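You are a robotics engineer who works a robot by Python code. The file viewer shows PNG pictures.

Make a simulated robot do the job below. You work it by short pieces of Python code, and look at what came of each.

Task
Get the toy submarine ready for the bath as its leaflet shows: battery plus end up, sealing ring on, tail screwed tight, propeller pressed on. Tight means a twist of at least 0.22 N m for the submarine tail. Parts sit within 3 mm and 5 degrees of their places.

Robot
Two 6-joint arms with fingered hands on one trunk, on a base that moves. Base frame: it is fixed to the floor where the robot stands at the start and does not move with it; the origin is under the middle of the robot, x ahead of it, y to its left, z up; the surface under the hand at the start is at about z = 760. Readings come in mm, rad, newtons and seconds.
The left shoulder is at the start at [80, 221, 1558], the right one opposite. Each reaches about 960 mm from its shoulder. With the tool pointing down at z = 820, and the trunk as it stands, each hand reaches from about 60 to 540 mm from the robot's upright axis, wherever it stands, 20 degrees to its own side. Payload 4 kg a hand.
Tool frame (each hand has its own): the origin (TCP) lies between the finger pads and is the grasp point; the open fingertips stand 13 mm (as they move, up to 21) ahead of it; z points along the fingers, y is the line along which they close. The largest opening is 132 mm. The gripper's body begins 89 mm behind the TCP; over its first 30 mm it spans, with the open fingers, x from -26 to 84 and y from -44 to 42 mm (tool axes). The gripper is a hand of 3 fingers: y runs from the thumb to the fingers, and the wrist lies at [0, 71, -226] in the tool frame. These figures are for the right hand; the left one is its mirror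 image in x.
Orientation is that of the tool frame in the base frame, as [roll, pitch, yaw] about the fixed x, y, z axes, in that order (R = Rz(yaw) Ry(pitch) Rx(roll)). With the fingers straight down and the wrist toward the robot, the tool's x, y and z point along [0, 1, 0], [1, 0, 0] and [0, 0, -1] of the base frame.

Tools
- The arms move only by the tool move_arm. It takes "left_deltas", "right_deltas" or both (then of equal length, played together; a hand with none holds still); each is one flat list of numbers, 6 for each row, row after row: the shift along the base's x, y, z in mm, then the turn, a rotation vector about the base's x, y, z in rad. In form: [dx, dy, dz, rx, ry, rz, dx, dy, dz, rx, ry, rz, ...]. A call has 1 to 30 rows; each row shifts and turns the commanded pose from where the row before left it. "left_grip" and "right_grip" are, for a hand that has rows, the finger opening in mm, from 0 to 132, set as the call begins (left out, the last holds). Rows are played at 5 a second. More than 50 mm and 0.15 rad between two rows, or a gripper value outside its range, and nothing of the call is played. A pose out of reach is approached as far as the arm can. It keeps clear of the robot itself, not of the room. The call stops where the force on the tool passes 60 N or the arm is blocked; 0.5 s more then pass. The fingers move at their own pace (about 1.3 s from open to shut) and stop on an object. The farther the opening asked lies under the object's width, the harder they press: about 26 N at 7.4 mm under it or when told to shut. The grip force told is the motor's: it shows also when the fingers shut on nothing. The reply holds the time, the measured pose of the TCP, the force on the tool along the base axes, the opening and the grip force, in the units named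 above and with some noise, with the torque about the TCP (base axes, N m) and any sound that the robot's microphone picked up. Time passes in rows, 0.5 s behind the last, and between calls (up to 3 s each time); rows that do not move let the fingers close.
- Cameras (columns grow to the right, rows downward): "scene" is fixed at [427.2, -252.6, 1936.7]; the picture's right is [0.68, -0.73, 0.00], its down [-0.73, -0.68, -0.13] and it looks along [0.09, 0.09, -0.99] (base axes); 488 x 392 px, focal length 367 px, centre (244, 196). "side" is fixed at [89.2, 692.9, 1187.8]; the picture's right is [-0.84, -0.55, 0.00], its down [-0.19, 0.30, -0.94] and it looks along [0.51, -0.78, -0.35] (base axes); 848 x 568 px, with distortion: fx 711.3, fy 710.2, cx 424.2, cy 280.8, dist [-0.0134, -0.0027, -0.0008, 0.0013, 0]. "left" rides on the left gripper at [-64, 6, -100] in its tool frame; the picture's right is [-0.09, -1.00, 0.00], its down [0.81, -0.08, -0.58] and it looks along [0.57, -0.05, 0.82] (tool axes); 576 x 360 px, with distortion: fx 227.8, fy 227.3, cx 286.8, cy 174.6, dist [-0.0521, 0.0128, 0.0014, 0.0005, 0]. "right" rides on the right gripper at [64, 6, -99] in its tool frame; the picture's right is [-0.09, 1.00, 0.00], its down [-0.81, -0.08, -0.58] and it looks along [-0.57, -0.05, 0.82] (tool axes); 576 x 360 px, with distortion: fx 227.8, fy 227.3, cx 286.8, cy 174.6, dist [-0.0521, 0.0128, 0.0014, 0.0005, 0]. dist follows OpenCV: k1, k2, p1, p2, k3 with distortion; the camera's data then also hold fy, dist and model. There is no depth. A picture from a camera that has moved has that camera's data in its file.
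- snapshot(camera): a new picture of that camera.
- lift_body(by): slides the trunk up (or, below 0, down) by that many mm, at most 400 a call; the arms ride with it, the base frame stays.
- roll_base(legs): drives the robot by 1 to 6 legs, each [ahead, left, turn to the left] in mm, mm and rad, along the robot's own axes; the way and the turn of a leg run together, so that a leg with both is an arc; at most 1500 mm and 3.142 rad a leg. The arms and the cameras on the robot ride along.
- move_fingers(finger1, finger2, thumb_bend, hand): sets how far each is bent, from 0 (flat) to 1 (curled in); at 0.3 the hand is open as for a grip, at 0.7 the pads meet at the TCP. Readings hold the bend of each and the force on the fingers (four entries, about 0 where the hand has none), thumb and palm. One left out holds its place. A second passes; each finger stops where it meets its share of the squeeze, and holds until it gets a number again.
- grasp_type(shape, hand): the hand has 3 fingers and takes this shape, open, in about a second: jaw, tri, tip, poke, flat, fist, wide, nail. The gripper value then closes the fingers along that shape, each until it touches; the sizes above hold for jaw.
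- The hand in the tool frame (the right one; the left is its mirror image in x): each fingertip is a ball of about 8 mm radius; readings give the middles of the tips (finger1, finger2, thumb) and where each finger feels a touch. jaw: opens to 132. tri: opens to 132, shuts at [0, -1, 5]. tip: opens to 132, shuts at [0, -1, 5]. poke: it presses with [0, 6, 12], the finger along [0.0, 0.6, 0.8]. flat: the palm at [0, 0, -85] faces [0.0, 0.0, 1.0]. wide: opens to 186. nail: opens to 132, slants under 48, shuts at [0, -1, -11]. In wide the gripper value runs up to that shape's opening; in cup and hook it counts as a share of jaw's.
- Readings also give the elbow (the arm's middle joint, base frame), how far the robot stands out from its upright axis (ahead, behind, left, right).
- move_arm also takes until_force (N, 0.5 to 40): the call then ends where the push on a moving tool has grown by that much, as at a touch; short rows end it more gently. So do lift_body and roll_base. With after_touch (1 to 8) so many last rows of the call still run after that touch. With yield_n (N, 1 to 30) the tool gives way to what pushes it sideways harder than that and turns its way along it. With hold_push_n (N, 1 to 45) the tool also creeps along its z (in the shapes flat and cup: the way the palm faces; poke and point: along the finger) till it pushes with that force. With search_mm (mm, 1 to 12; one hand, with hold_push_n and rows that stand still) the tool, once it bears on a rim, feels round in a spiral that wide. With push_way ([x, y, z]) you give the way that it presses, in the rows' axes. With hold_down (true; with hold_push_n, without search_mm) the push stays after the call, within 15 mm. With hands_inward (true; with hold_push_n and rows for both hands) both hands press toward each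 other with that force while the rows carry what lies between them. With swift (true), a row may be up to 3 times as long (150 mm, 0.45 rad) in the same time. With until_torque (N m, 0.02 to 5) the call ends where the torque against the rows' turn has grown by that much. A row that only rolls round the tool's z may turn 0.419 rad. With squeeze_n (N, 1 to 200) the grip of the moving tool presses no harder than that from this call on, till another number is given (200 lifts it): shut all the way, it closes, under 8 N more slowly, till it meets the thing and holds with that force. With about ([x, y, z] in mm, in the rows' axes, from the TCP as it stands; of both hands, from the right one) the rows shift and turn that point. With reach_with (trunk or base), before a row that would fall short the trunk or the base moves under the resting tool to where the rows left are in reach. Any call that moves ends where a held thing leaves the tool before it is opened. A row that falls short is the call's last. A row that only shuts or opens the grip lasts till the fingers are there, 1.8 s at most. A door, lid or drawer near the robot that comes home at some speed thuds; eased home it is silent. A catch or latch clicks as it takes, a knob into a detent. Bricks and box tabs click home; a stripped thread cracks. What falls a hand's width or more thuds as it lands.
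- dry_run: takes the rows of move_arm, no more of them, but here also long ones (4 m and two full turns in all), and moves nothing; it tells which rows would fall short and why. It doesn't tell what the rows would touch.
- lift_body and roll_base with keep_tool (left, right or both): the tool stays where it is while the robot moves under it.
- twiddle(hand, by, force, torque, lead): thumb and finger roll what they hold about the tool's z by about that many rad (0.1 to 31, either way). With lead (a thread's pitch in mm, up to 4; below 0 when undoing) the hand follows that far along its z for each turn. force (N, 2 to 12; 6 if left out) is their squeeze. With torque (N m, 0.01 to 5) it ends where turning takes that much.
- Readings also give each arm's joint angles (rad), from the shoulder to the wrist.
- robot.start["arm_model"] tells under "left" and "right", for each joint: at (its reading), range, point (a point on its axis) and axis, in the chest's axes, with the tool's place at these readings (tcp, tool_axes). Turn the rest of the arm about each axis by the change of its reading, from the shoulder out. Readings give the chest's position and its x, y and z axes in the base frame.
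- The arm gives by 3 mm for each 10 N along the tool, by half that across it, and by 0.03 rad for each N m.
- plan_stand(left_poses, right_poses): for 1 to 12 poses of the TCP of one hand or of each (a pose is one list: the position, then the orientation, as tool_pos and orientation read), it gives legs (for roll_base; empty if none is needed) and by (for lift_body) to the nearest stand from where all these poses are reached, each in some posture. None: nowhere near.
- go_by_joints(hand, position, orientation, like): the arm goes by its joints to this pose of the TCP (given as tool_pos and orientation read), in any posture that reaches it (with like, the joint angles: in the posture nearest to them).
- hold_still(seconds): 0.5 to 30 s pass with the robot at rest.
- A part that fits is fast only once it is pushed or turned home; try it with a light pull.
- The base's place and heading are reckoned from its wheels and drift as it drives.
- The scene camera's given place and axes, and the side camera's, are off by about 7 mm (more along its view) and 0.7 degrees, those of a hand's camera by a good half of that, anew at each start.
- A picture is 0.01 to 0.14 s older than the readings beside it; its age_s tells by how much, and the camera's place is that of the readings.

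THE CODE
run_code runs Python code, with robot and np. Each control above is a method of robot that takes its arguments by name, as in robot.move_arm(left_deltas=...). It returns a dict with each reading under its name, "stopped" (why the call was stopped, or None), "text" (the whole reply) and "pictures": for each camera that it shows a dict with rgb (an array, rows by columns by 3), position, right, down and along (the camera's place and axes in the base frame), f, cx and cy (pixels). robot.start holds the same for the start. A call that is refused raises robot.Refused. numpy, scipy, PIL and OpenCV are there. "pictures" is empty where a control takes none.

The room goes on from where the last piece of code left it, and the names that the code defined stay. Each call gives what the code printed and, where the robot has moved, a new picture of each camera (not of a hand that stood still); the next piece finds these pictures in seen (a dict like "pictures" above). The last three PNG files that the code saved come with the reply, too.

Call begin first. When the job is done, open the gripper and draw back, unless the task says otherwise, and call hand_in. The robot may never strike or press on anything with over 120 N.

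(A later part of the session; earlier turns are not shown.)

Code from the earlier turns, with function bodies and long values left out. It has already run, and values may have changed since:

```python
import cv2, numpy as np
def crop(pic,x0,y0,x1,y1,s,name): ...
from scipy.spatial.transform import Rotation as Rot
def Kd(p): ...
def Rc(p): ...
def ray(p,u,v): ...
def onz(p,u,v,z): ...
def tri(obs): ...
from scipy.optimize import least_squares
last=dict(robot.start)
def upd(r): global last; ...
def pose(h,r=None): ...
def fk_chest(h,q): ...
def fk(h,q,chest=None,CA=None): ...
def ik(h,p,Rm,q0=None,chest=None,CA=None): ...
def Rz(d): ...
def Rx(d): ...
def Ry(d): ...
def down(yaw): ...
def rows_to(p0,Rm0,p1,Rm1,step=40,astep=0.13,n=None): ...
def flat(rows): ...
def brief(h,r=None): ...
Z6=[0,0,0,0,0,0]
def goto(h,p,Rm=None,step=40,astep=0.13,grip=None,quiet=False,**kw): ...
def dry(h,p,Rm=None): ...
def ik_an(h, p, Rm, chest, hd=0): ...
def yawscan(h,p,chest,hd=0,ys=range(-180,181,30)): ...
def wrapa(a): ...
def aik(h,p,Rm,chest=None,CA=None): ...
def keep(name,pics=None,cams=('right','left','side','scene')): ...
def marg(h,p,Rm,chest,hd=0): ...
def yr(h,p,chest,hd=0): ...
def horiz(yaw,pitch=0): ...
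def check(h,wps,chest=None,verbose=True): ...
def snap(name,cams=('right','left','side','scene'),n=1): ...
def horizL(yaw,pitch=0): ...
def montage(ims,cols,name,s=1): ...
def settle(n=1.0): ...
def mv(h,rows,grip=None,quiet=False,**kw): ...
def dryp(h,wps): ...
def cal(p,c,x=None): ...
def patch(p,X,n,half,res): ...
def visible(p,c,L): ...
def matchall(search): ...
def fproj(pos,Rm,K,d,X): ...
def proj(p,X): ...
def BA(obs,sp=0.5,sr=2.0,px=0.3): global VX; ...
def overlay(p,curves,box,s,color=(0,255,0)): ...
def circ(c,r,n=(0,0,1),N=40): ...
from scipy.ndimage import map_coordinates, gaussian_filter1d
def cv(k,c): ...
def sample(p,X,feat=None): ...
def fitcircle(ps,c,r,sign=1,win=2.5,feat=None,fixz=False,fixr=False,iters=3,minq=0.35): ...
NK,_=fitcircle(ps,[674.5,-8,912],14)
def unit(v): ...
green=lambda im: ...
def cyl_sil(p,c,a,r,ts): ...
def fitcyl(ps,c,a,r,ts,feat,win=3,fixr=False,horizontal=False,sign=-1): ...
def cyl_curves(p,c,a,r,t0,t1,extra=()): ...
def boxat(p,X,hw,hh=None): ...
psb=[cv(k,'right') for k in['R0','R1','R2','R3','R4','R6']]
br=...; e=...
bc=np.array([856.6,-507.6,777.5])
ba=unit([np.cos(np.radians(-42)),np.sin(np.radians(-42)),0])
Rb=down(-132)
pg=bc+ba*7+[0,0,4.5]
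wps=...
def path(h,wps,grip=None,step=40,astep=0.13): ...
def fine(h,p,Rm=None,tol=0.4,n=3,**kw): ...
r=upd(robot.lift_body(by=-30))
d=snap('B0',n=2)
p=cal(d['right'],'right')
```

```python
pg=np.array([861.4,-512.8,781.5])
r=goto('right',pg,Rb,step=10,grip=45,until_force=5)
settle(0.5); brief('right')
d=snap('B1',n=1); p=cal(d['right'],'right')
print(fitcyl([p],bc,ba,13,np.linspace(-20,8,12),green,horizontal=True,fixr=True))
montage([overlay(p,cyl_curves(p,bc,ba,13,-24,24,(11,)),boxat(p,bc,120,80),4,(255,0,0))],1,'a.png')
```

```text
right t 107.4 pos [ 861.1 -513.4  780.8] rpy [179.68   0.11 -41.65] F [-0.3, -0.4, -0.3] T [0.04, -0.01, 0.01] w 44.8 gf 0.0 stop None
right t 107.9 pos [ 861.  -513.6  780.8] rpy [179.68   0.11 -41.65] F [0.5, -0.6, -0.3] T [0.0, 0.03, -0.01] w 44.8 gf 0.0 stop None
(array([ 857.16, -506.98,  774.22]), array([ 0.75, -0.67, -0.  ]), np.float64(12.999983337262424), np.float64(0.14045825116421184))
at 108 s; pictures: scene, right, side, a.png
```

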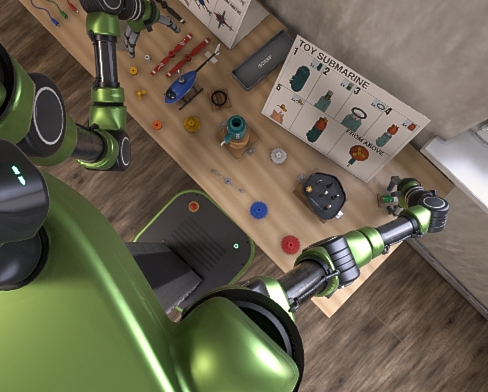

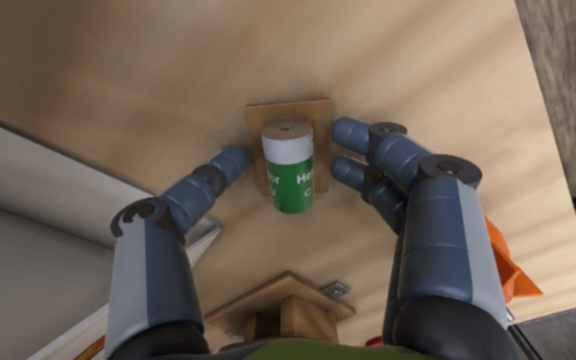

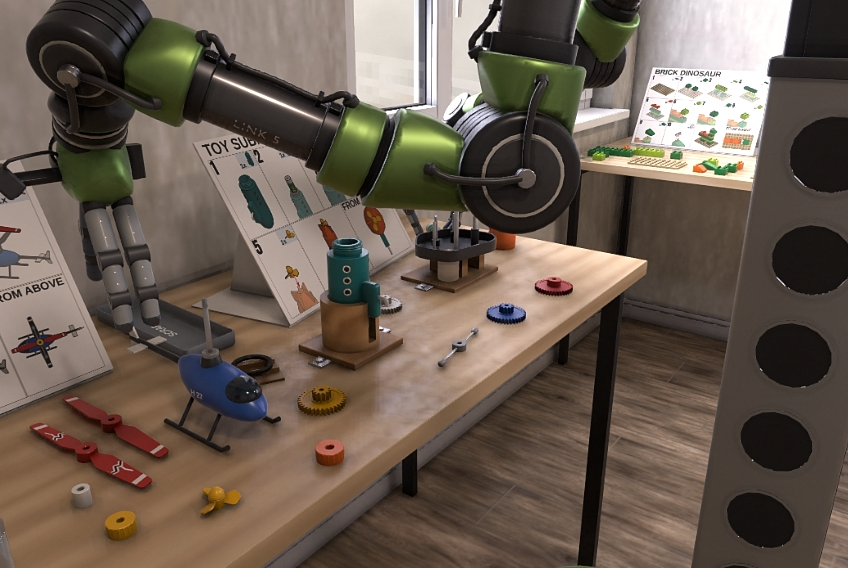

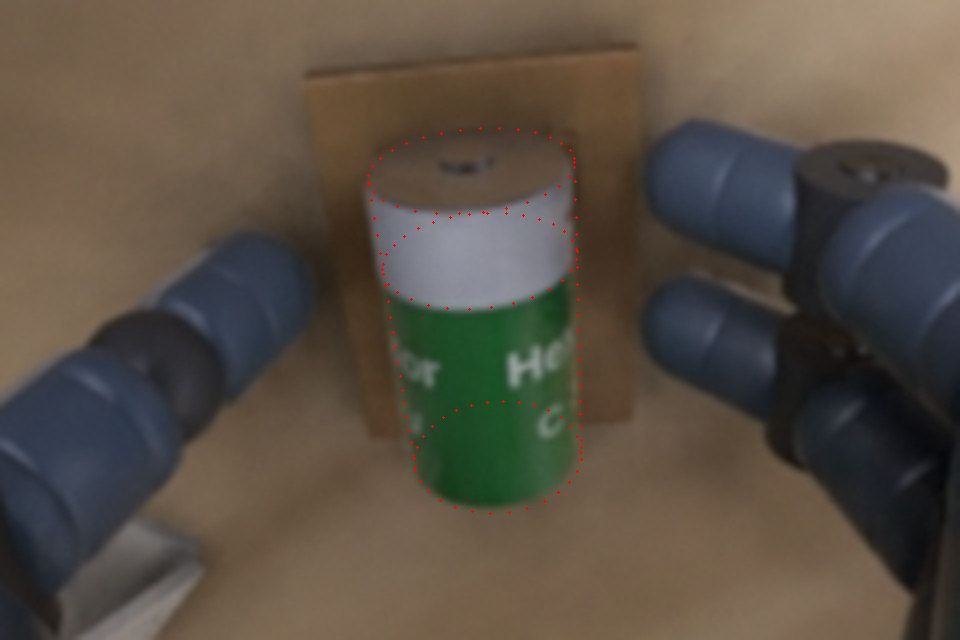

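```python
r=mv('right',[Z6]*3,grip=0,squeeze_n=15)
print(r['right_fingertips'],r['right_finger forces']); print(r['text'])
r=mv('right',[[0,0,5,0,0,0]]*4+[[0,0,10,0,0,0]]*3)
settle(1); brief('right'); print(last['right_fingertips'],last['right_finger forces'],last['right_mean force'])
d=snap('B2',n=2); p=cal(d['right'],'right'); tp,tR=pose('right')
c0=tp+tR@np.array([-7,0,4.])
c1,a1,r1,e=fitcyl([p],c0,tR[:,0],12.8,np.linspace(-20,8,12),green,fixr=True); print(tR.T@(c1-tp),tR.T@a1,e)
montage([overlay(p,cyl_curves(p,c1,a1,13,-24,24,(11,)),boxat(p,c1,120,80),4,(255,0,0))],1,'a.png')
```

```text
right t 109.6 pos [ 861.7 -513.1  780.4] rpy [179.68   0.11 -41.65] F [-0.8, -0.2, -0.4] T [0.0, 0.03, 0.01] w 22.4 gf 15.1 stop None
   >> ['right_touch: [[11.9, 14.2, 4.0], [-12.1, 13.6, 3.2], [-0.1, -12.0, 2.4]]']
[[11.5, 19.1, 4.4], [-11.7, 19.3, 4.5], [0.1, -17.9, 3.0]] [7.0, 7.1, 0.1, 0.1, 14.0, 0.0]
time: 109.6
left_tool_pos: [683.9, 328.3, 952.3]
left_orientation: [-3.138, -0.003, -1.922]
left_wrist_force: [0.3, -0.3, 0.5]
left_mean force: [0.13, 0.2, 0.04]
left_ft_torque: [0.01, -0.01, 0.01]
left_width: 132.2
left_finger_force: 0.1
left_shape: jaw
left_bend: [0.3, 0.3, 0.3]
left_finger forces: [0.0, 0.0, 0.0, 0.0, 0.0, 0.0]
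left_fingertips: [[-11.7, 74.1, 4.4], [11.6, 74.3, 5.2], [-0.5, -75.4, 3.9]]
left_joint angles: [0.714, 0.021, 0.0, 1.969, 0.602, -1.597, 2.217]
left_elbow: [366.9, 137.3, 1073.9]
right_tool_pos: [861.7, -513.1, 780.4]
right_orientation: [3.136, 0.002, -0.727]
right_wrist_force: [-0.8, -0.2, -0.4]
right_mean force: [0.24, 0.05, 0.23]
right_ft_torque: [0.0, 0.03, 0.01]
right_width: 22.4
right_finger_force: 15.1
right_shape: jaw
right_bend: [0.63, 0.63, 0.64]
right_finger forces: [7.0, 7.1, 0.1, 0.1, 14.0, 0.0]
right_fingertips: [[11.5, 19.1, 4.4], [-11.7, 19.3, 4.5], [0.1, -17.9, 3.0]]
right_touch: [[11.9, 14.2, 4.0], [-12.1, 13.6, 3.2], [-0.1, -12.0, 2.4]]
right_joint angles: [0.45, 0.51, 0.0, 0.78, 0.728, -1.18, 1.599]
right_elbow: [524.7, -428.9, 1139.9]
right joints allow a turn about the tool's z of: [1.047, -0.524]
trunk travel left (down, up): [-701.0, 139.0]
robot x, y, heading: [249.9, -114.8, 0.002]
stands out: [679.0, 290.0, 530.0, 520.0]
chest position: [254.9, -110.7, 1447.9]
chest axes: [[1.0, 0.0004, -0.0023], [-0.0004, 1.0, 0.0001], [0.0023, -0.0001, 1.0]]
right t 111.5 pos [ 862.6 -512.5  830.8] rpy [179.68   0.11 -41.65] F [0.7, -0.5, -0.4] T [0.0, 0.01, -0.01] w 22.6 gf 15.6 stop None
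   >> ['right_touch: [[12.5, 14.3, 3.8], [-10.6, 13.0, 4.1], [0.6, -12.5, 3.0]]']
right t 112.5 pos [ 863.  -512.5  831. ] rpy [179.68   0.11 -41.65] F [-0.2, 0.3, -0.3] T [0.02, -0.03, 0.01] w 22.5 gf 15.0 stop None
[[11.5, 19.1, 4.4], [-11.7, 19.3, 4.5], [-0.4, -18.6, 4.2]] [7.4, 7.3, 0.0, 0.0, 14.7, 0.0] [0.05, -0.14, -0.64]
[-6.99  0.33  4.54] [ 1.    0.01 -0.07] 0.15862186844436188
at 113 s; pictures: scene, right, side, a.png
```

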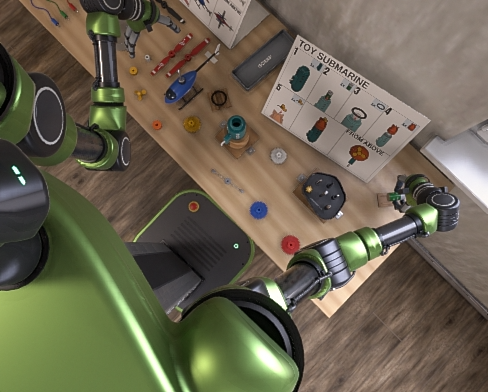

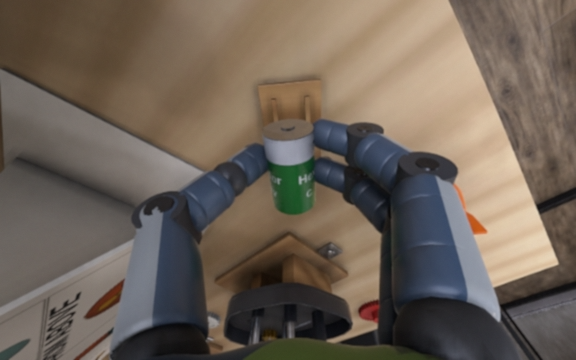

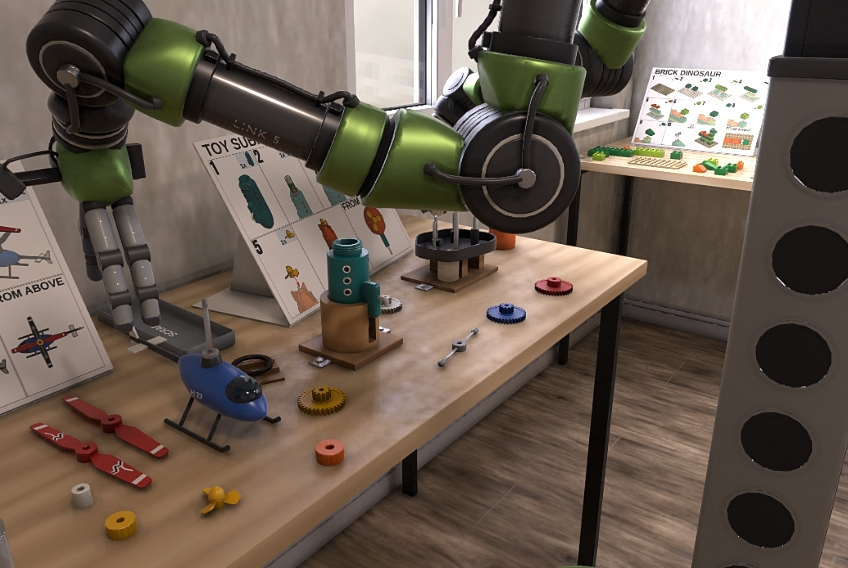

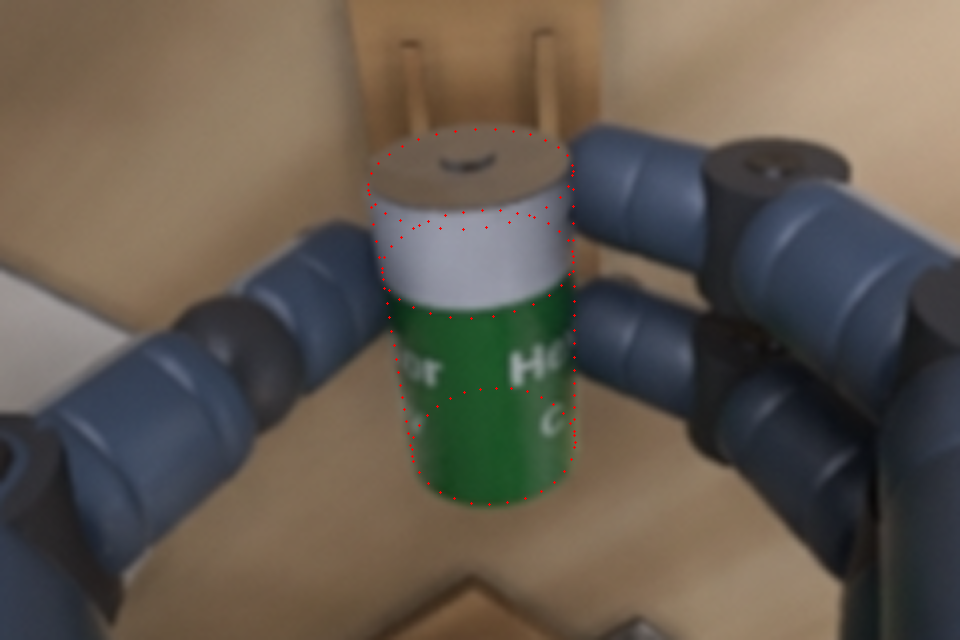

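```python
path('right',[((850,-515,900),Rb)],step=25)
r=upd(robot.lift_body(by=55)); print(r['chest position'])
Rh=horiz(50,0); bt=np.array([-7,0.5,4.])   # battery middle in tool
def tcp_for(Rm,c,off): return np.array(c)-Rm@off
wps=[((790,-490,970),horiz(-35,70)),((740,-280,1010),horiz(0,45)),((700,-80,1010),horiz(35,20)),(tcp_for(Rh,NK[:3]+[0,0,24+25],bt),Rh)]
check('right',wps+[(tcp_for(Rh,NK[:3]+[0,0,10],bt),Rh)]); ok=dryp('right',wps+[(tcp_for(Rh,NK[:3]+[0,0,10],bt),Rh)])
if ok:
    path('right',wps,step=30,astep=0.1); settle(1)
    print(last['right_fingertips'],last['right_finger forces'],last['right_mean force'])
    d=snap('B3',n=2); tp,tR=pose('right'); ims=[]
    for c,hw,s in[('right',80,4),('side',53,6)]:
        p=cal(d[c],c); ims.append(overlay(p,cyl_curves(p,tp+tR@bt,tR[:,0],13,-24,24)+[circ(NK[:3],14.2)],boxat(p,tp-[0,0,25],hw),s,(255,0,0)))
    montage(ims,2,'a.png')
```

```text
>> ['right_touch: [[11.3, 13.3, 3.2], [-11.8, 13.2, 3.9], [0.2, -12.7, 3.5]]']
right t 113.6 pos [ 848.1 -517.   900. ] rpy [-179.74   -0.17  -42.34] F [-0.5, -1.3, -0.7] T [0.03, 0.0, 0.0] w 22.5 gf 15.1 stop None
[255.0, -111.8, 1500.8]
  wp [ 790. -490.  970.] margin 0.51 jump 0.08 q [ 0.45  0.05  1.79  0.64 -1.41  1.64]
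  wp [ 740. -280. 1010.] margin 0.44 jump 0.04 q [ 0.07 -0.35  2.13  0.82 -1.19  1.12]
  wp [ 700.  -80. 1010.] margin 0.45 jump 0.06 q [-0.3  -0.35  1.89  1.28 -1.05  0.35]
  wp [672.42 -10.58 971.24] margin 0.73 jump 0.10 q [-0.39 -0.2   1.41  1.71 -1.21 -0.38]
  wp [672.42 -10.58 932.24] margin 0.78 jump 0.10 q [-0.39 -0.14  1.22  1.76 -1.23 -0.51]
dry: every row is in reach
   >> ['right_touch: [[12.0, 14.2, 4.0], [-11.1, 13.0, 3.3], [-0.4, -13.7, 3.7]]']
   >> ['right_touch: [[12.4, 13.0, 4.0], [-11.1, 13.6, 3.9], [0.1, -12.6, 3.9]]']
   >> ['right_touch: [[11.6, 12.9, 4.6], [-11.9, 12.8, 3.9], [-0.2, -13.1, 4.1]]']
   >> ['right_touch: [[11.9, 13.3, 3.7], [-11.0, 13.9, 4.2], [0.5, -12.9, 4.6]]']
right t 124.1 pos [672.5  -9.8 970.3] rpy [-153.04  -89.78   23.15] F [-0.6, 0.4, -0.9] T [0.01, 0.0, 0.02] w 22.9 gf 15.1 stop None
[[11.6, 17.8, 4.2], [-12.7, 18.1, 4.6], [-0.4, -18.6, 4.2]] [6.6, 7.1, 0.1, 0.0, 13.7, 0.0] [0.06, -0.11, -0.69]
at 125 s; pictures: scene, right, left, side, a.png
```

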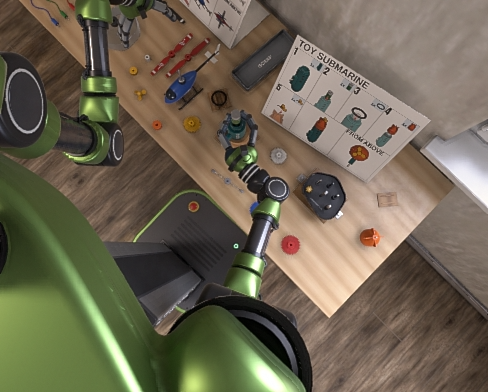

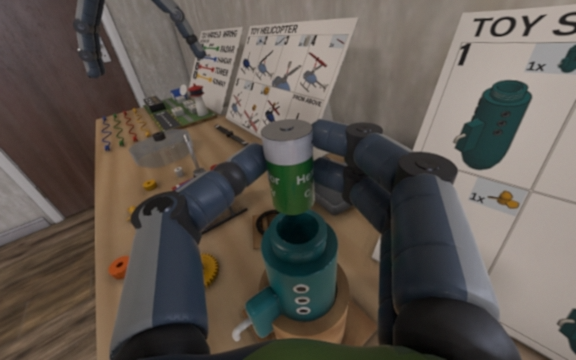

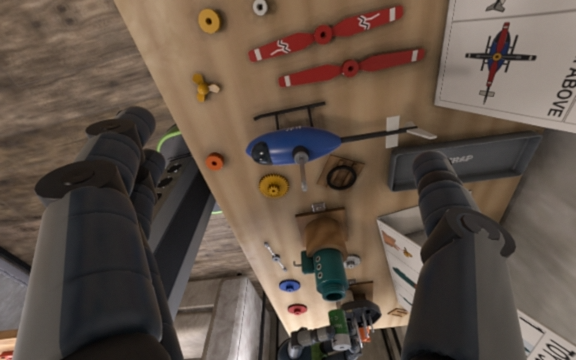

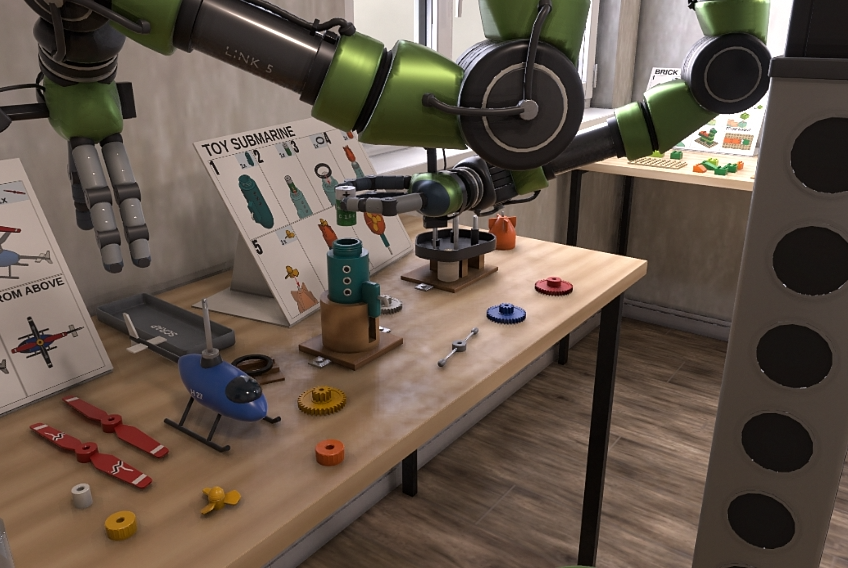

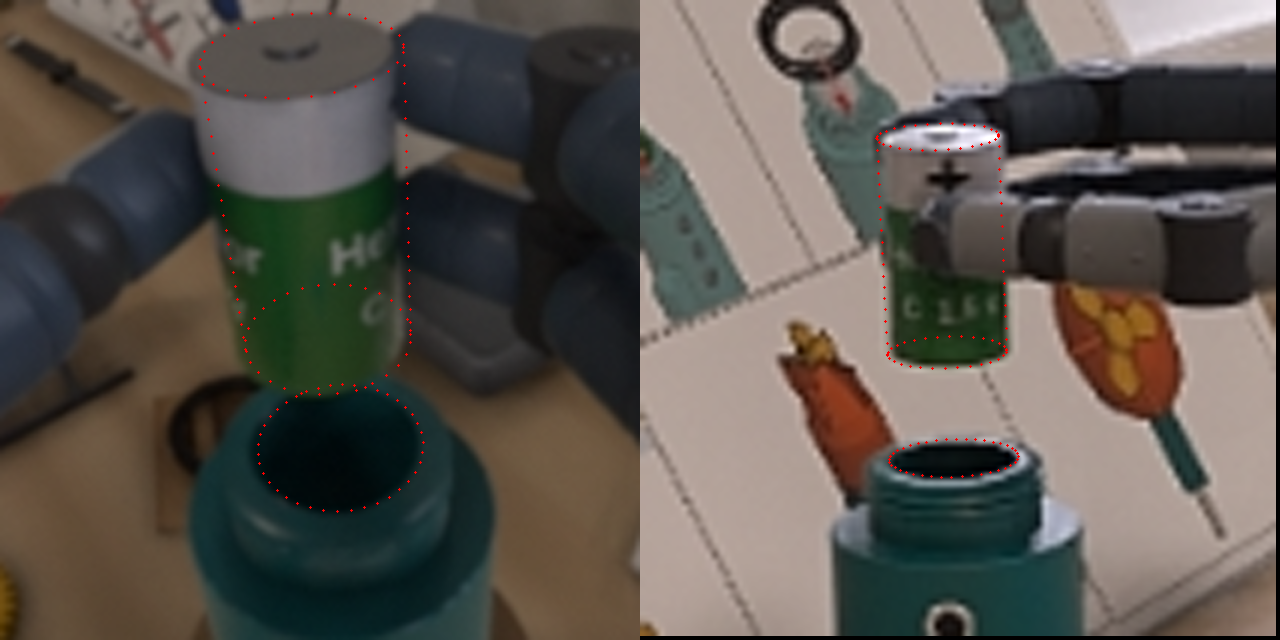

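```python
_mv=mv
def mv(h,rows,grip=None,quiet=False,**kw):
    a={h+'_deltas':flat(rows)}
    if grip is not None: a[h+'_grip']=grip
    for x in('left','right'): last.pop(x+'_touch',None)
    r=upd(robot.move_arm(**a,**kw))
    if not quiet: brief(h)
    std=('tool_pos','orientation','wrist_force','ft_torque','width','finger_force','shape','bend','finger forces','fingertips','joint angles','elbow','mean force','touch')
    skip=tuple(x+'_'+s for x in('left','right') for s in std)+('time:','trunk travel','robot x','stands out','chest ','left joints allow','right joints allow')
    extra=[l for l in r['text'].split('\n') if not l.startswith(skip)]
    if extra: print('   >>',extra)
    r['short']=any('out of reach' in l for l in extra)
    return r
bt=np.array([-7,0.0,4.])
goto('right',tcp_for(Rh,NK[:3]+[0,0,24+4],bt),Rh,step=6,until_force=3); settle(1); brief('right')
d=snap('B4',n=2); tp,tR=pose('right'); ims=[]
pr=cal(d['right'],'right'); ps_=cal(d['side'],'side')
c1,a1,r1,e=fitcyl([pr,ps_],tp+tR@bt,tR[:,0],13,np.linspace(-22,-8,8),green,fixr=True); print('batt',c1,a1,'bottom',c1-24*a1,'model',tp+tR@bt,e)
for p,hw,s in[(pr,64,5),(ps_,40,8)]:
    ims.append(overlay(p,cyl_curves(p,tp+tR@bt,tR[:,0],13,-24,24)+[circ(NK[:3],14.2)],boxat(p,tp-[0,0,15],hw),s,(255,0,0)))
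montage(ims,2,'a.png')
```

```text
right t 126.6 pos [672.1 -11.  951.2] rpy [-153.04  -89.78   23.15] F [0.3, -0.7, -1.2] T [-0.01, 0.0, 0.05] w 22.9 gf 15.3 stop None
right t 127.6 pos [672.2 -11.  951.3] rpy [-156.47  -89.73   26.59] F [-0.7, 0.1, -0.3] T [-0.03, -0.05, 0.01] w 22.9 gf 14.9 stop None
batt [674.92 -10.99 944.16] [ 0.05 -0.16  0.99] bottom [673.66  -7.16 920.5 ] model [674.74  -7.95 944.28] 0.41549962481338465
at 128 s; pictures: scene, right, side, a.png
```

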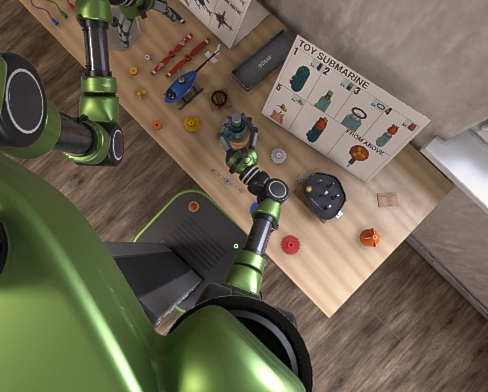

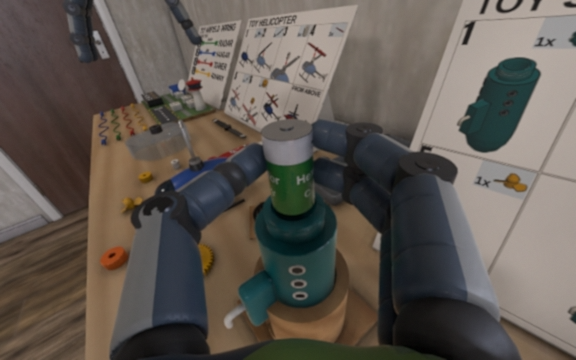

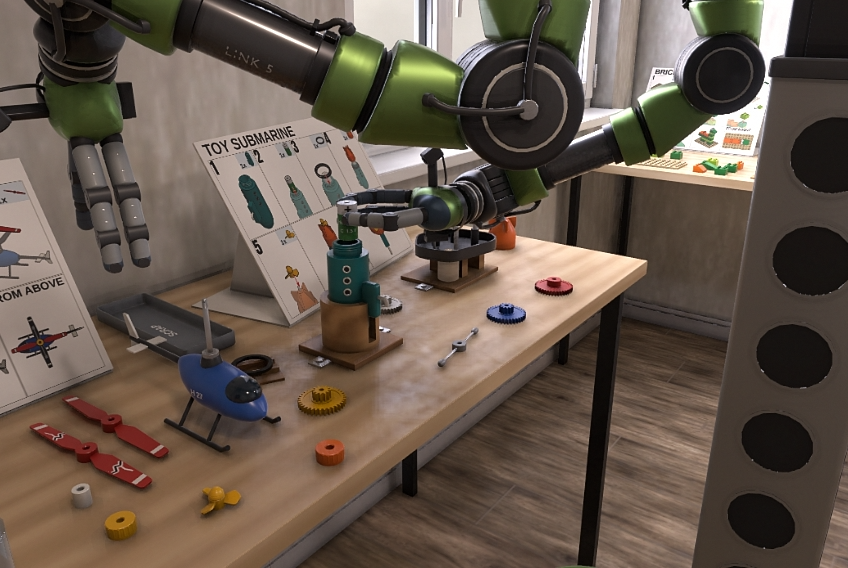

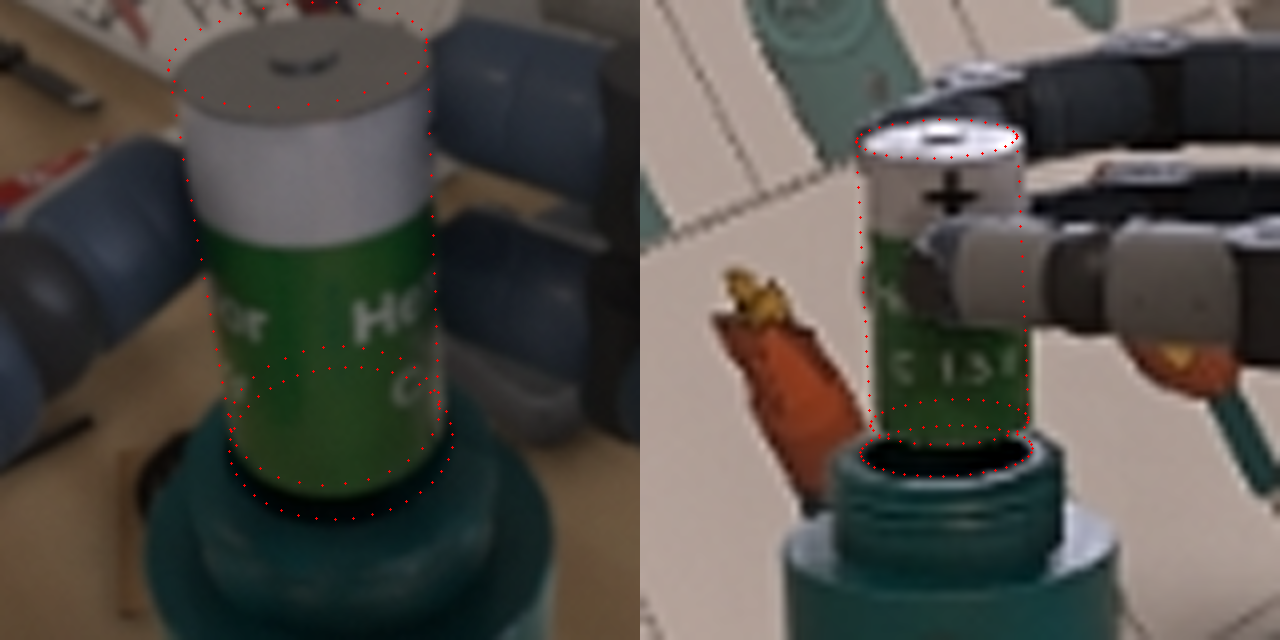

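```python
mv('right',[[0.5,0.5,0,0,0,0]])
r=mv('right',[[0,0,-2,0,0,0]]*7,until_force=2.5)
settle(0.6); brief('right'); print(last['right_mean force'],last['right_finger forces'])
def look(name,X,n=1,curves=lambda p:[],cs=(('right',64,5),('side',40,8)),fn='a.png'):
    d=snap(name,n=n); ims=[]
    for c,hw,s in cs:
        p=cal(d[c],c); ims.append(overlay(p,curves(p),boxat(p,X,hw),s,(255,0,0)))
    montage(ims,min(len(ims),3),fn); return d
d=look('B5',NK[:3]+[0,0,15])
```

```text
right t 128.2 pos [672.9 -10.7 950.5] rpy [-156.47  -89.73   26.59] F [0.3, 0.6, -0.9] T [0.03, 0.01, 0.02] w 22.9 gf 14.9 stop None
right t 130.2 pos [672.2 -10.6 936.1] rpy [-145.7   -89.78   15.99] F [-0.1, -0.3, 0.0] T [0.01, 0.03, -0.02] w 22.9 gf 14.7 stop None
right t 130.8 pos [672.2 -10.5 936.4] rpy [-145.7   -89.78   15.99] F [0.3, 1.0, -0.8] T [-0.01, -0.03, -0.01] w 22.9 gf 15.0 stop None
[0.36, -0.13, -0.29] [6.7, 7.1, 0.0, 0.1, 13.8, 0.0]
at 131 s; pictures: scene, right, side, a.png
```

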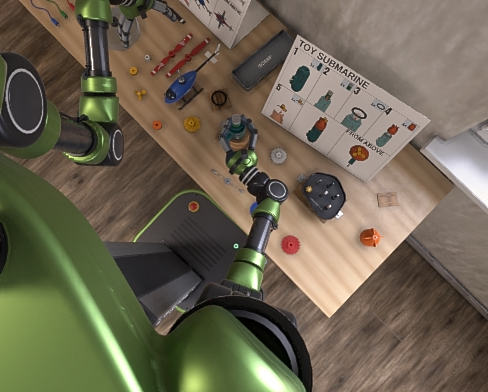

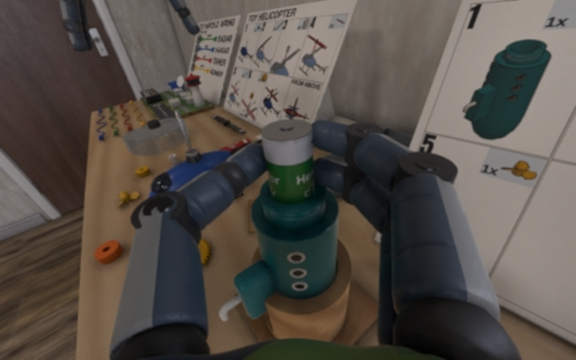

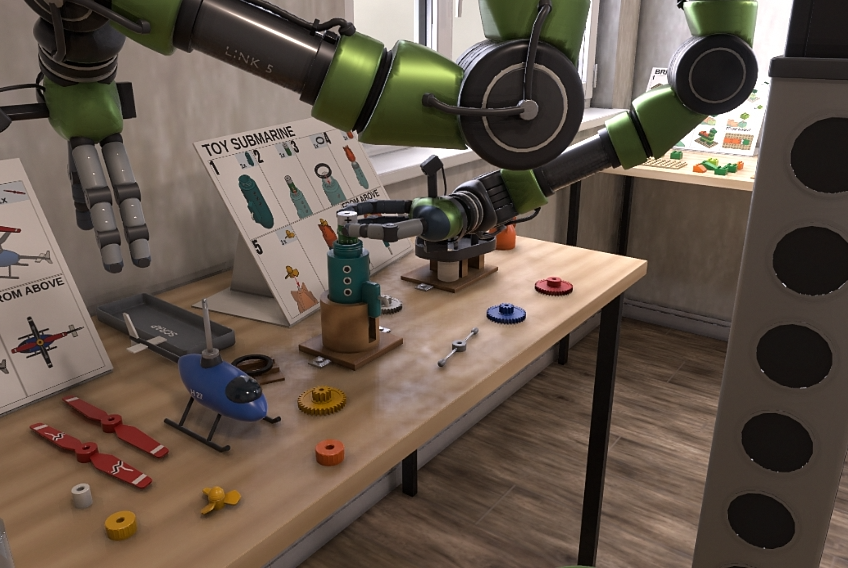

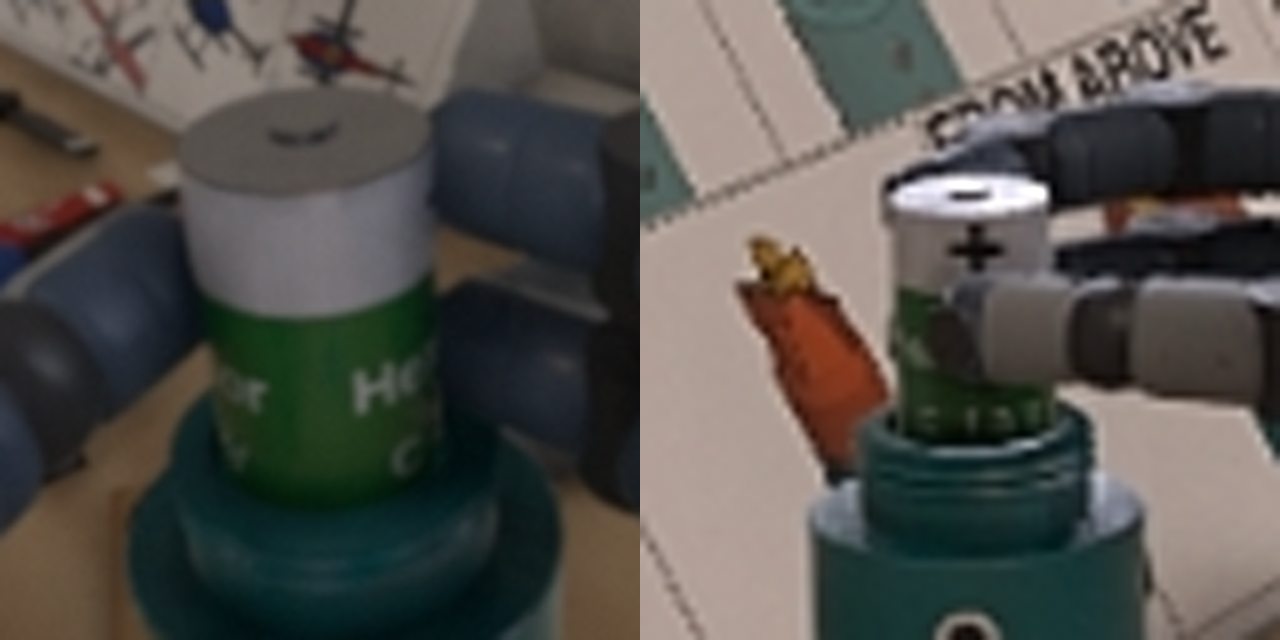

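```python
r=mv('right',[[0,0,-1,0,0,0]]*3,until_force=1.5)
r=mv('right',[Z6]*4,grip=29)
print(r['right_finger forces'],r.get('right_touch'))
r=mv('right',[[0,0,2,0,0,0]]*3,grip=60)
settle(0.6)
d=look('B6',NK[:3]+[0,0,5],n=2,curves=lambda p:[circ(NK[:3]+[0,0,12],13)])
```

```text
right t 131.7 pos [672.7 -10.4 935.2] rpy [-145.7   -89.78   15.99] F [-0.1, 0.8, -0.3] T [-0.01, 0.02, 0.03] w 22.9 gf 14.9 stop None
right t 133.1 pos [672.8 -10.4 935. ] rpy [-145.7   -89.78   15.99] F [0.0, 0.0, 0.1] T [0.01, 0.0, 0.02] w 29.4 gf 0.0 stop None
[0.0, 0.1, 0.0, 0.0, 0.0, 0.1] None
right t 134.1 pos [672.7  -9.7 939.5] rpy [-149.37  -89.78   19.48] F [-0.3, -0.3, 0.4] T [-0.02, -0.03, 0.03] w 59.6 gf 0.0 stop None
at 135 s; pictures: scene, right, side, a.png
```

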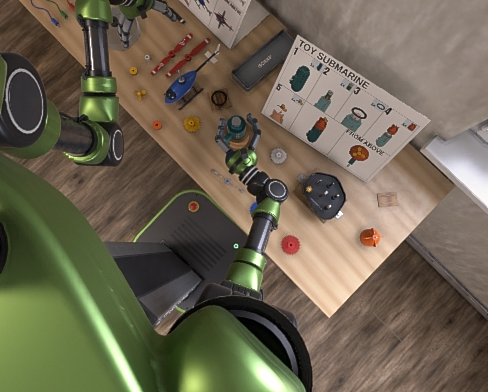

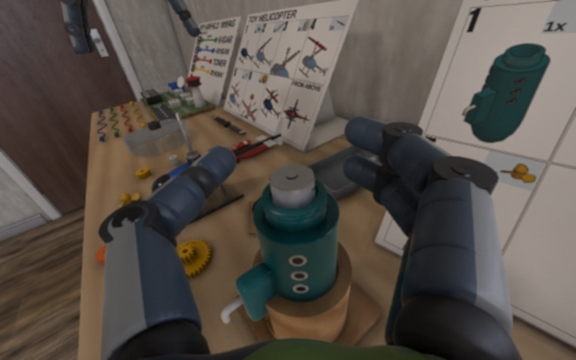

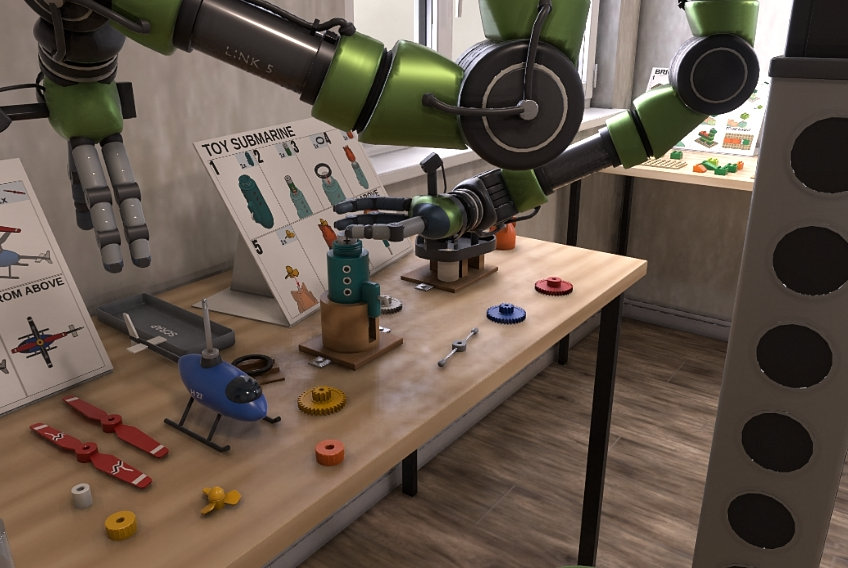

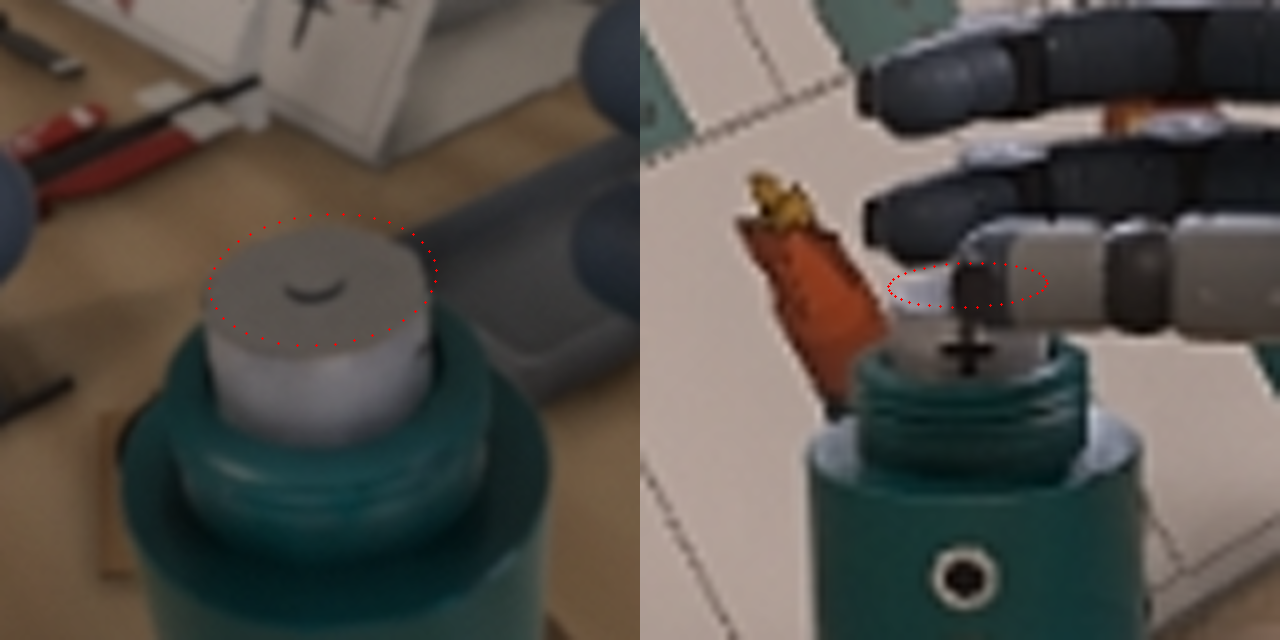

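```python
goto('right',pose('right')[0]+[0,0,50],step=20,grip=100)
ks=[('L0','left'),('L2','left'),('L3','left'),('L4','left'),('R11','right'),('R12','right')]
ps=[cv(*k) for k in ks]
X0=tri([(ps[0],255,75),(ps[1],277,122),(ps[2],228,218),(ps[3],334,89)]); print(X0)
o,e=fitcircle(ps,X0[0],26,sign=1,win=3); print('outer',o,e)
i_,e=fitcircle(ps,X0[0],20,sign=-1,win=3); print('inner',i_,e)
ims=[patch(p,o[:3],[0,0,1],45,0.225)[0] for p in ps]
montage(ims,3,'a.png')
p=cv('s0','side'); montage([overlay(p,[circ(o[:3],o[3]),circ(i_[:3],i_[3])],boxat(p,o[:3],50,35),10,(255,0,0))],1,'b.png')
```

```text
right t 136.4 pos [672.5 -10.5 991.5] rpy [  31.63  -89.9  -161.92] F [-0.7, 0.6, 1.1] T [0.02, -0.01, 0.04] w 99.2 gf 0.1 stop None
(array([731.78, 126.49, 772.66]), [0.8, 1.9, 0.5, 0.6])
outer [731.45 125.83 774.91  26.74] 0.20471840241700612
inner [731.44 125.97 773.36  20.24] 0.6007149492208086
at 136 s; pictures: scene, right, side, a.png, b.png
```

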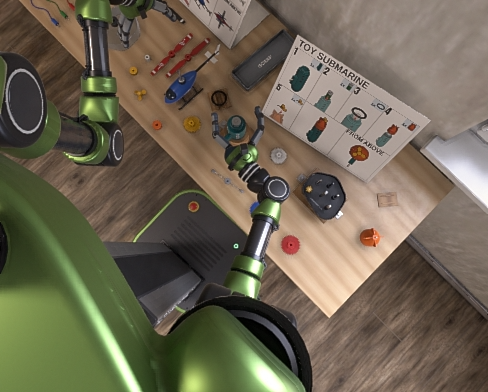

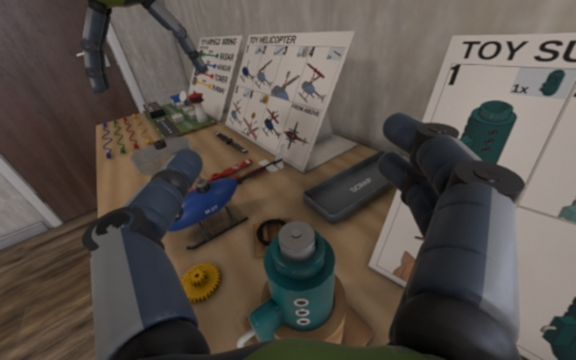

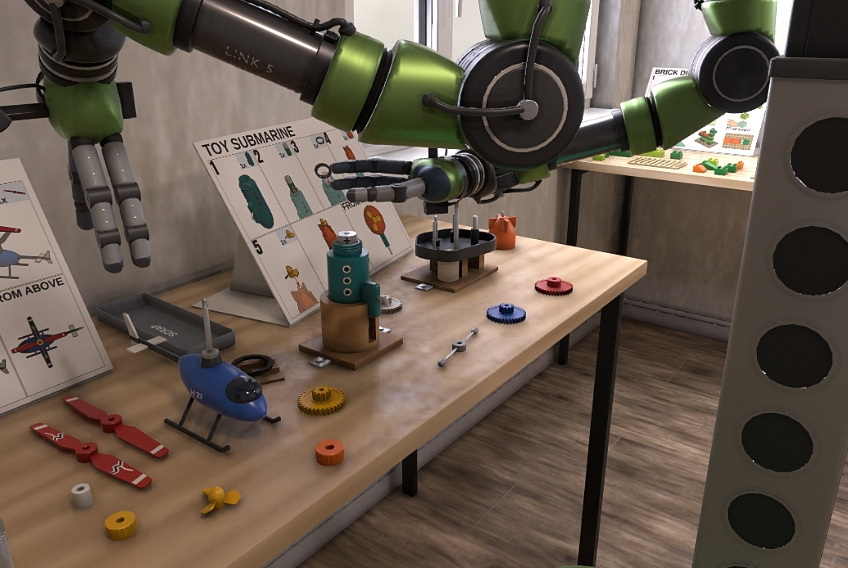

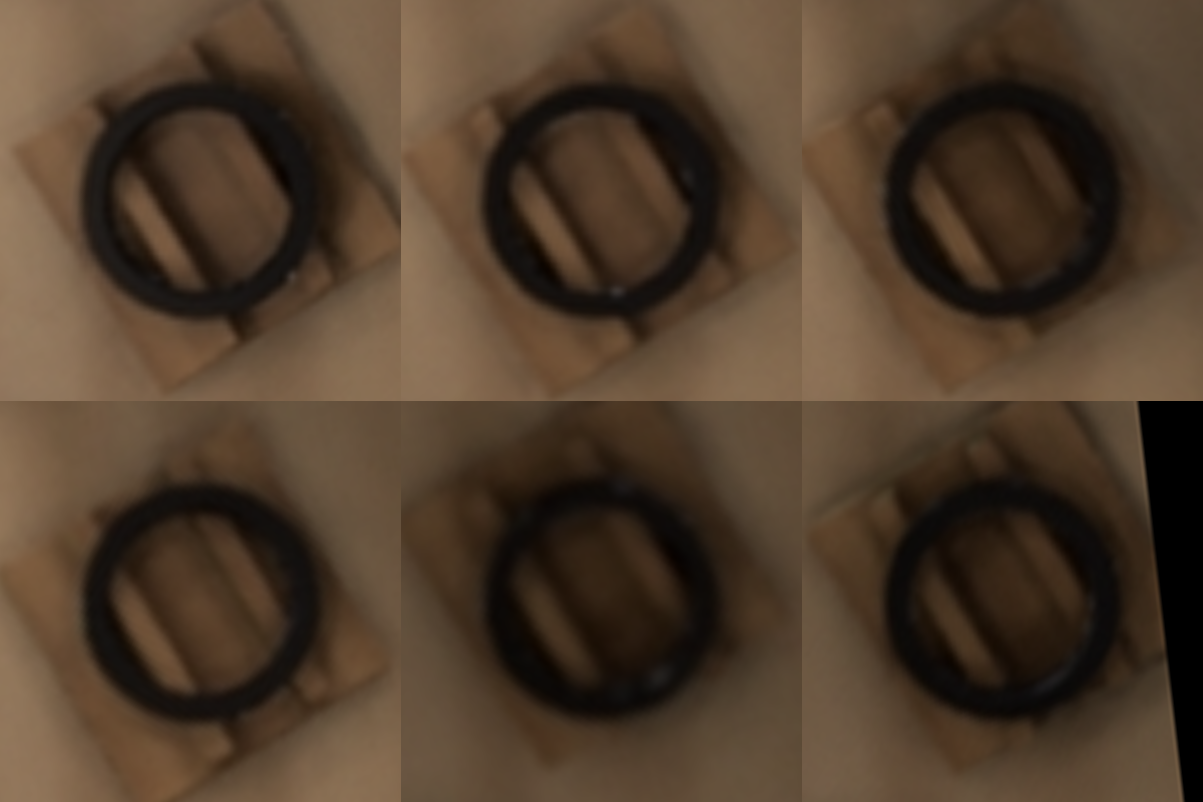

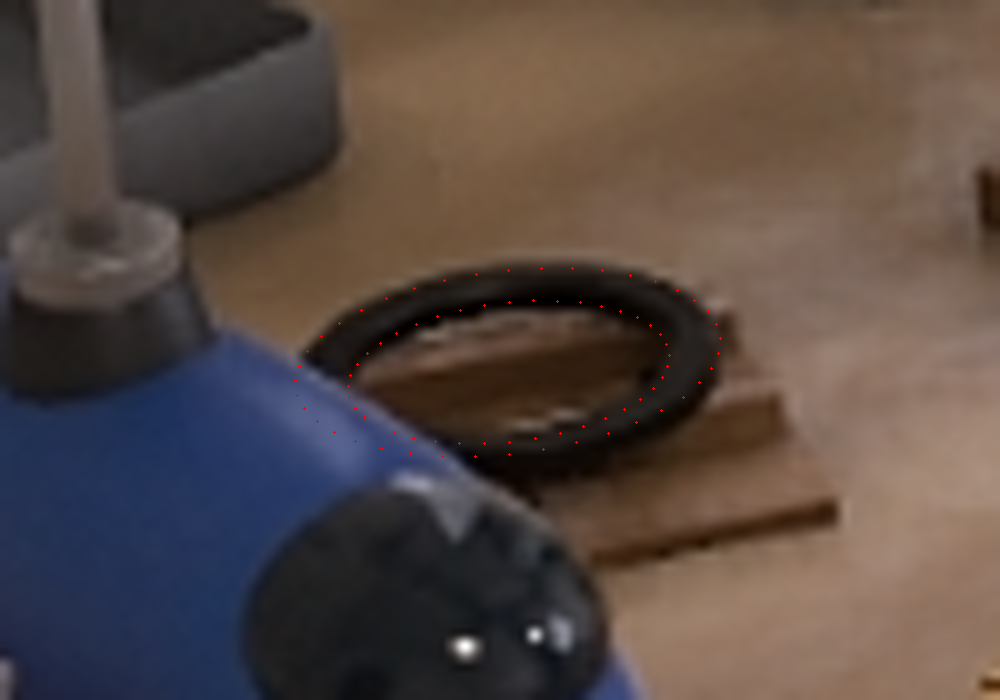

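```python
RG=np.array([731.4,125.9,773.8]); Rr_=down(147)
obsR=(NK[:3]+[-140*np.cos(np.radians(65)),-140*np.sin(np.radians(65)),25],horiz(65,0))
wr=[(obsR[0]+[0,0,45],obsR[1]),obsR]
wl=[((720,250,1010),down(150)),(RG+[0,0,220],Rr_),(RG+[0,0,70],Rr_)]
check('right',wr); okr=dryp('right',wr)
check('left',wl+[(RG+[0,0,4],Rr_),(RG+[0,0,200],Rr_),(NK[:3]+[0,0,50],down(115)),(NK[:3]+[0,0,-10],down(115))]); okl=dryp('left',wl+[(RG+[0,0,4],Rr_)])
```

```text
wp [ 616.2  -134.72  985.24] margin 0.05 jump 0.09 q [ 0.15 -0.24  1.49  1.44 -1.96 -0.35]
  wp [ 616.2  -134.72  940.24] margin 0.06 jump 0.07 q [ 0.15 -0.18  1.29  1.38 -1.93 -0.49]
dry: every row is in reach
  wp [ 720.  250. 1010.] margin 0.42 jump 0.05 q [ 0.49  0.02  1.98  0.58 -1.58  2.26]
  wp [731.4 125.9 993.8] margin 0.45 jump 0.04 q [ 0.16 -0.06  2.01  0.45 -1.42  2.47]
  wp [731.4 125.9 843.8] margin 0.56 jump 0.05 q [ 0.16 -0.08  1.6   0.52 -1.03  2.25]
  wp [731.4 125.9 777.8] margin 0.78 jump 0.07 q [ 0.16 -0.03  1.35  0.6  -0.86  2.12]
  wp [731.4 125.9 973.8] margin 0.56 jump 0.06 q [ 0.16 -0.07  1.97  0.45 -1.36  2.44]
  wp [675.37  -7.84 965.24] margin 0.55 jump 0.03 q [-0.17 -0.14  2.02  0.56 -1.45  2.23]
  wp [675.37  -7.84 905.24] margin 0.59 jump 0.04 q [-0.17 -0.16  1.86  0.58 -1.3   2.13]
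dry: every row is in reach
at 136 s; pictures: scene, side
```

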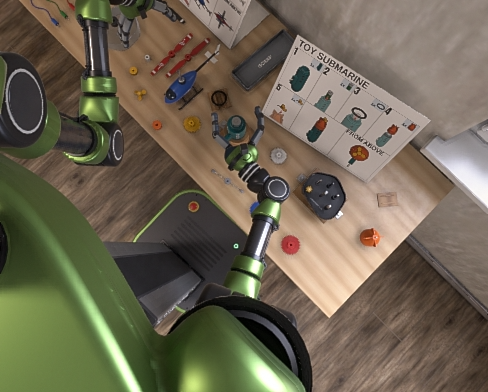

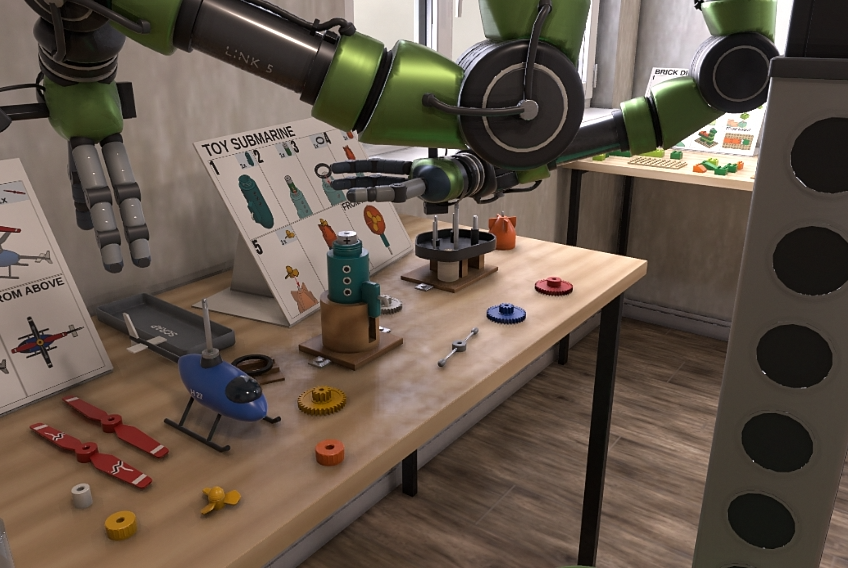

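```python
obsR=(NK[:3]+[-135*np.cos(np.radians(60)),-135*np.sin(np.radians(60)),25],horiz(60,0))
path('right',[(obsR[0]+[0,0,45],obsR[1]),obsR],grip=132)
path('left',wl[:2],grip=75)
path('left',[(RG+[0,0,100],Rr_)],step=20)
r=goto('left',RG+[0,0,45],Rr_,step=10,until_force=3)
settle(0.6); brief('left')
d=look('G0',RG,n=2,curves=lambda p:[circ(RG,26.5),circ(RG,21)],cs=(('left',100,3),('side',100,3)))
print(fitcircle([cal(d['left'],'left')],RG+[0,0,0.7],26.7,fixz=True)); print(last['left_fingertips'])
```

```text
right t 138.8 pos [ 609.6 -123.5  941.7] rpy [  -5.73  -89.61 -114.19] F [1.5, -0.3, 0.1] T [-0.02, 0.0, -0.01] w 131.8 gf 0.1 stop None
left t 142.1 pos [732.2 124.9 994.4] rpy [-179.85   -0.06 -123.24] F [-0.2, -0.1, 0.1] T [0.02, 0.02, -0.02] w 74.8 gf 0.1 stop None
left t 144.1 pos [731.3 126.  873.1] rpy [-179.74   -0.17 -123.24] F [0.0, 0.4, 0.7] T [0.05, -0.05, -0.04] w 74.8 gf 0.0 stop None
left t 146.8 pos [730.8 126.2 821.2] rpy [ 179.51   -0.17 -122.61] F [0.2, 0.6, 0.0] T [0.02, 0.0, 0.02] w 74.8 gf 0.1 stop None
left t 147.4 pos [730.9 126.1 821.2] rpy [ 179.51   -0.06 -122.61] F [-0.3, -0.5, 0.2] T [-0.01, 0.0, -0.03] w 74.8 gf 0.1 stop None
(array([731.25, 124.58, 774.5 ,  27.06]), 0.016267939936785325)
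[[-12.0, 44.6, 5.5], [12.5, 45.1, 5.5], [0.3, -45.6, 4.2]]
at 147 s; pictures: scene, right, left, side, a.png
```

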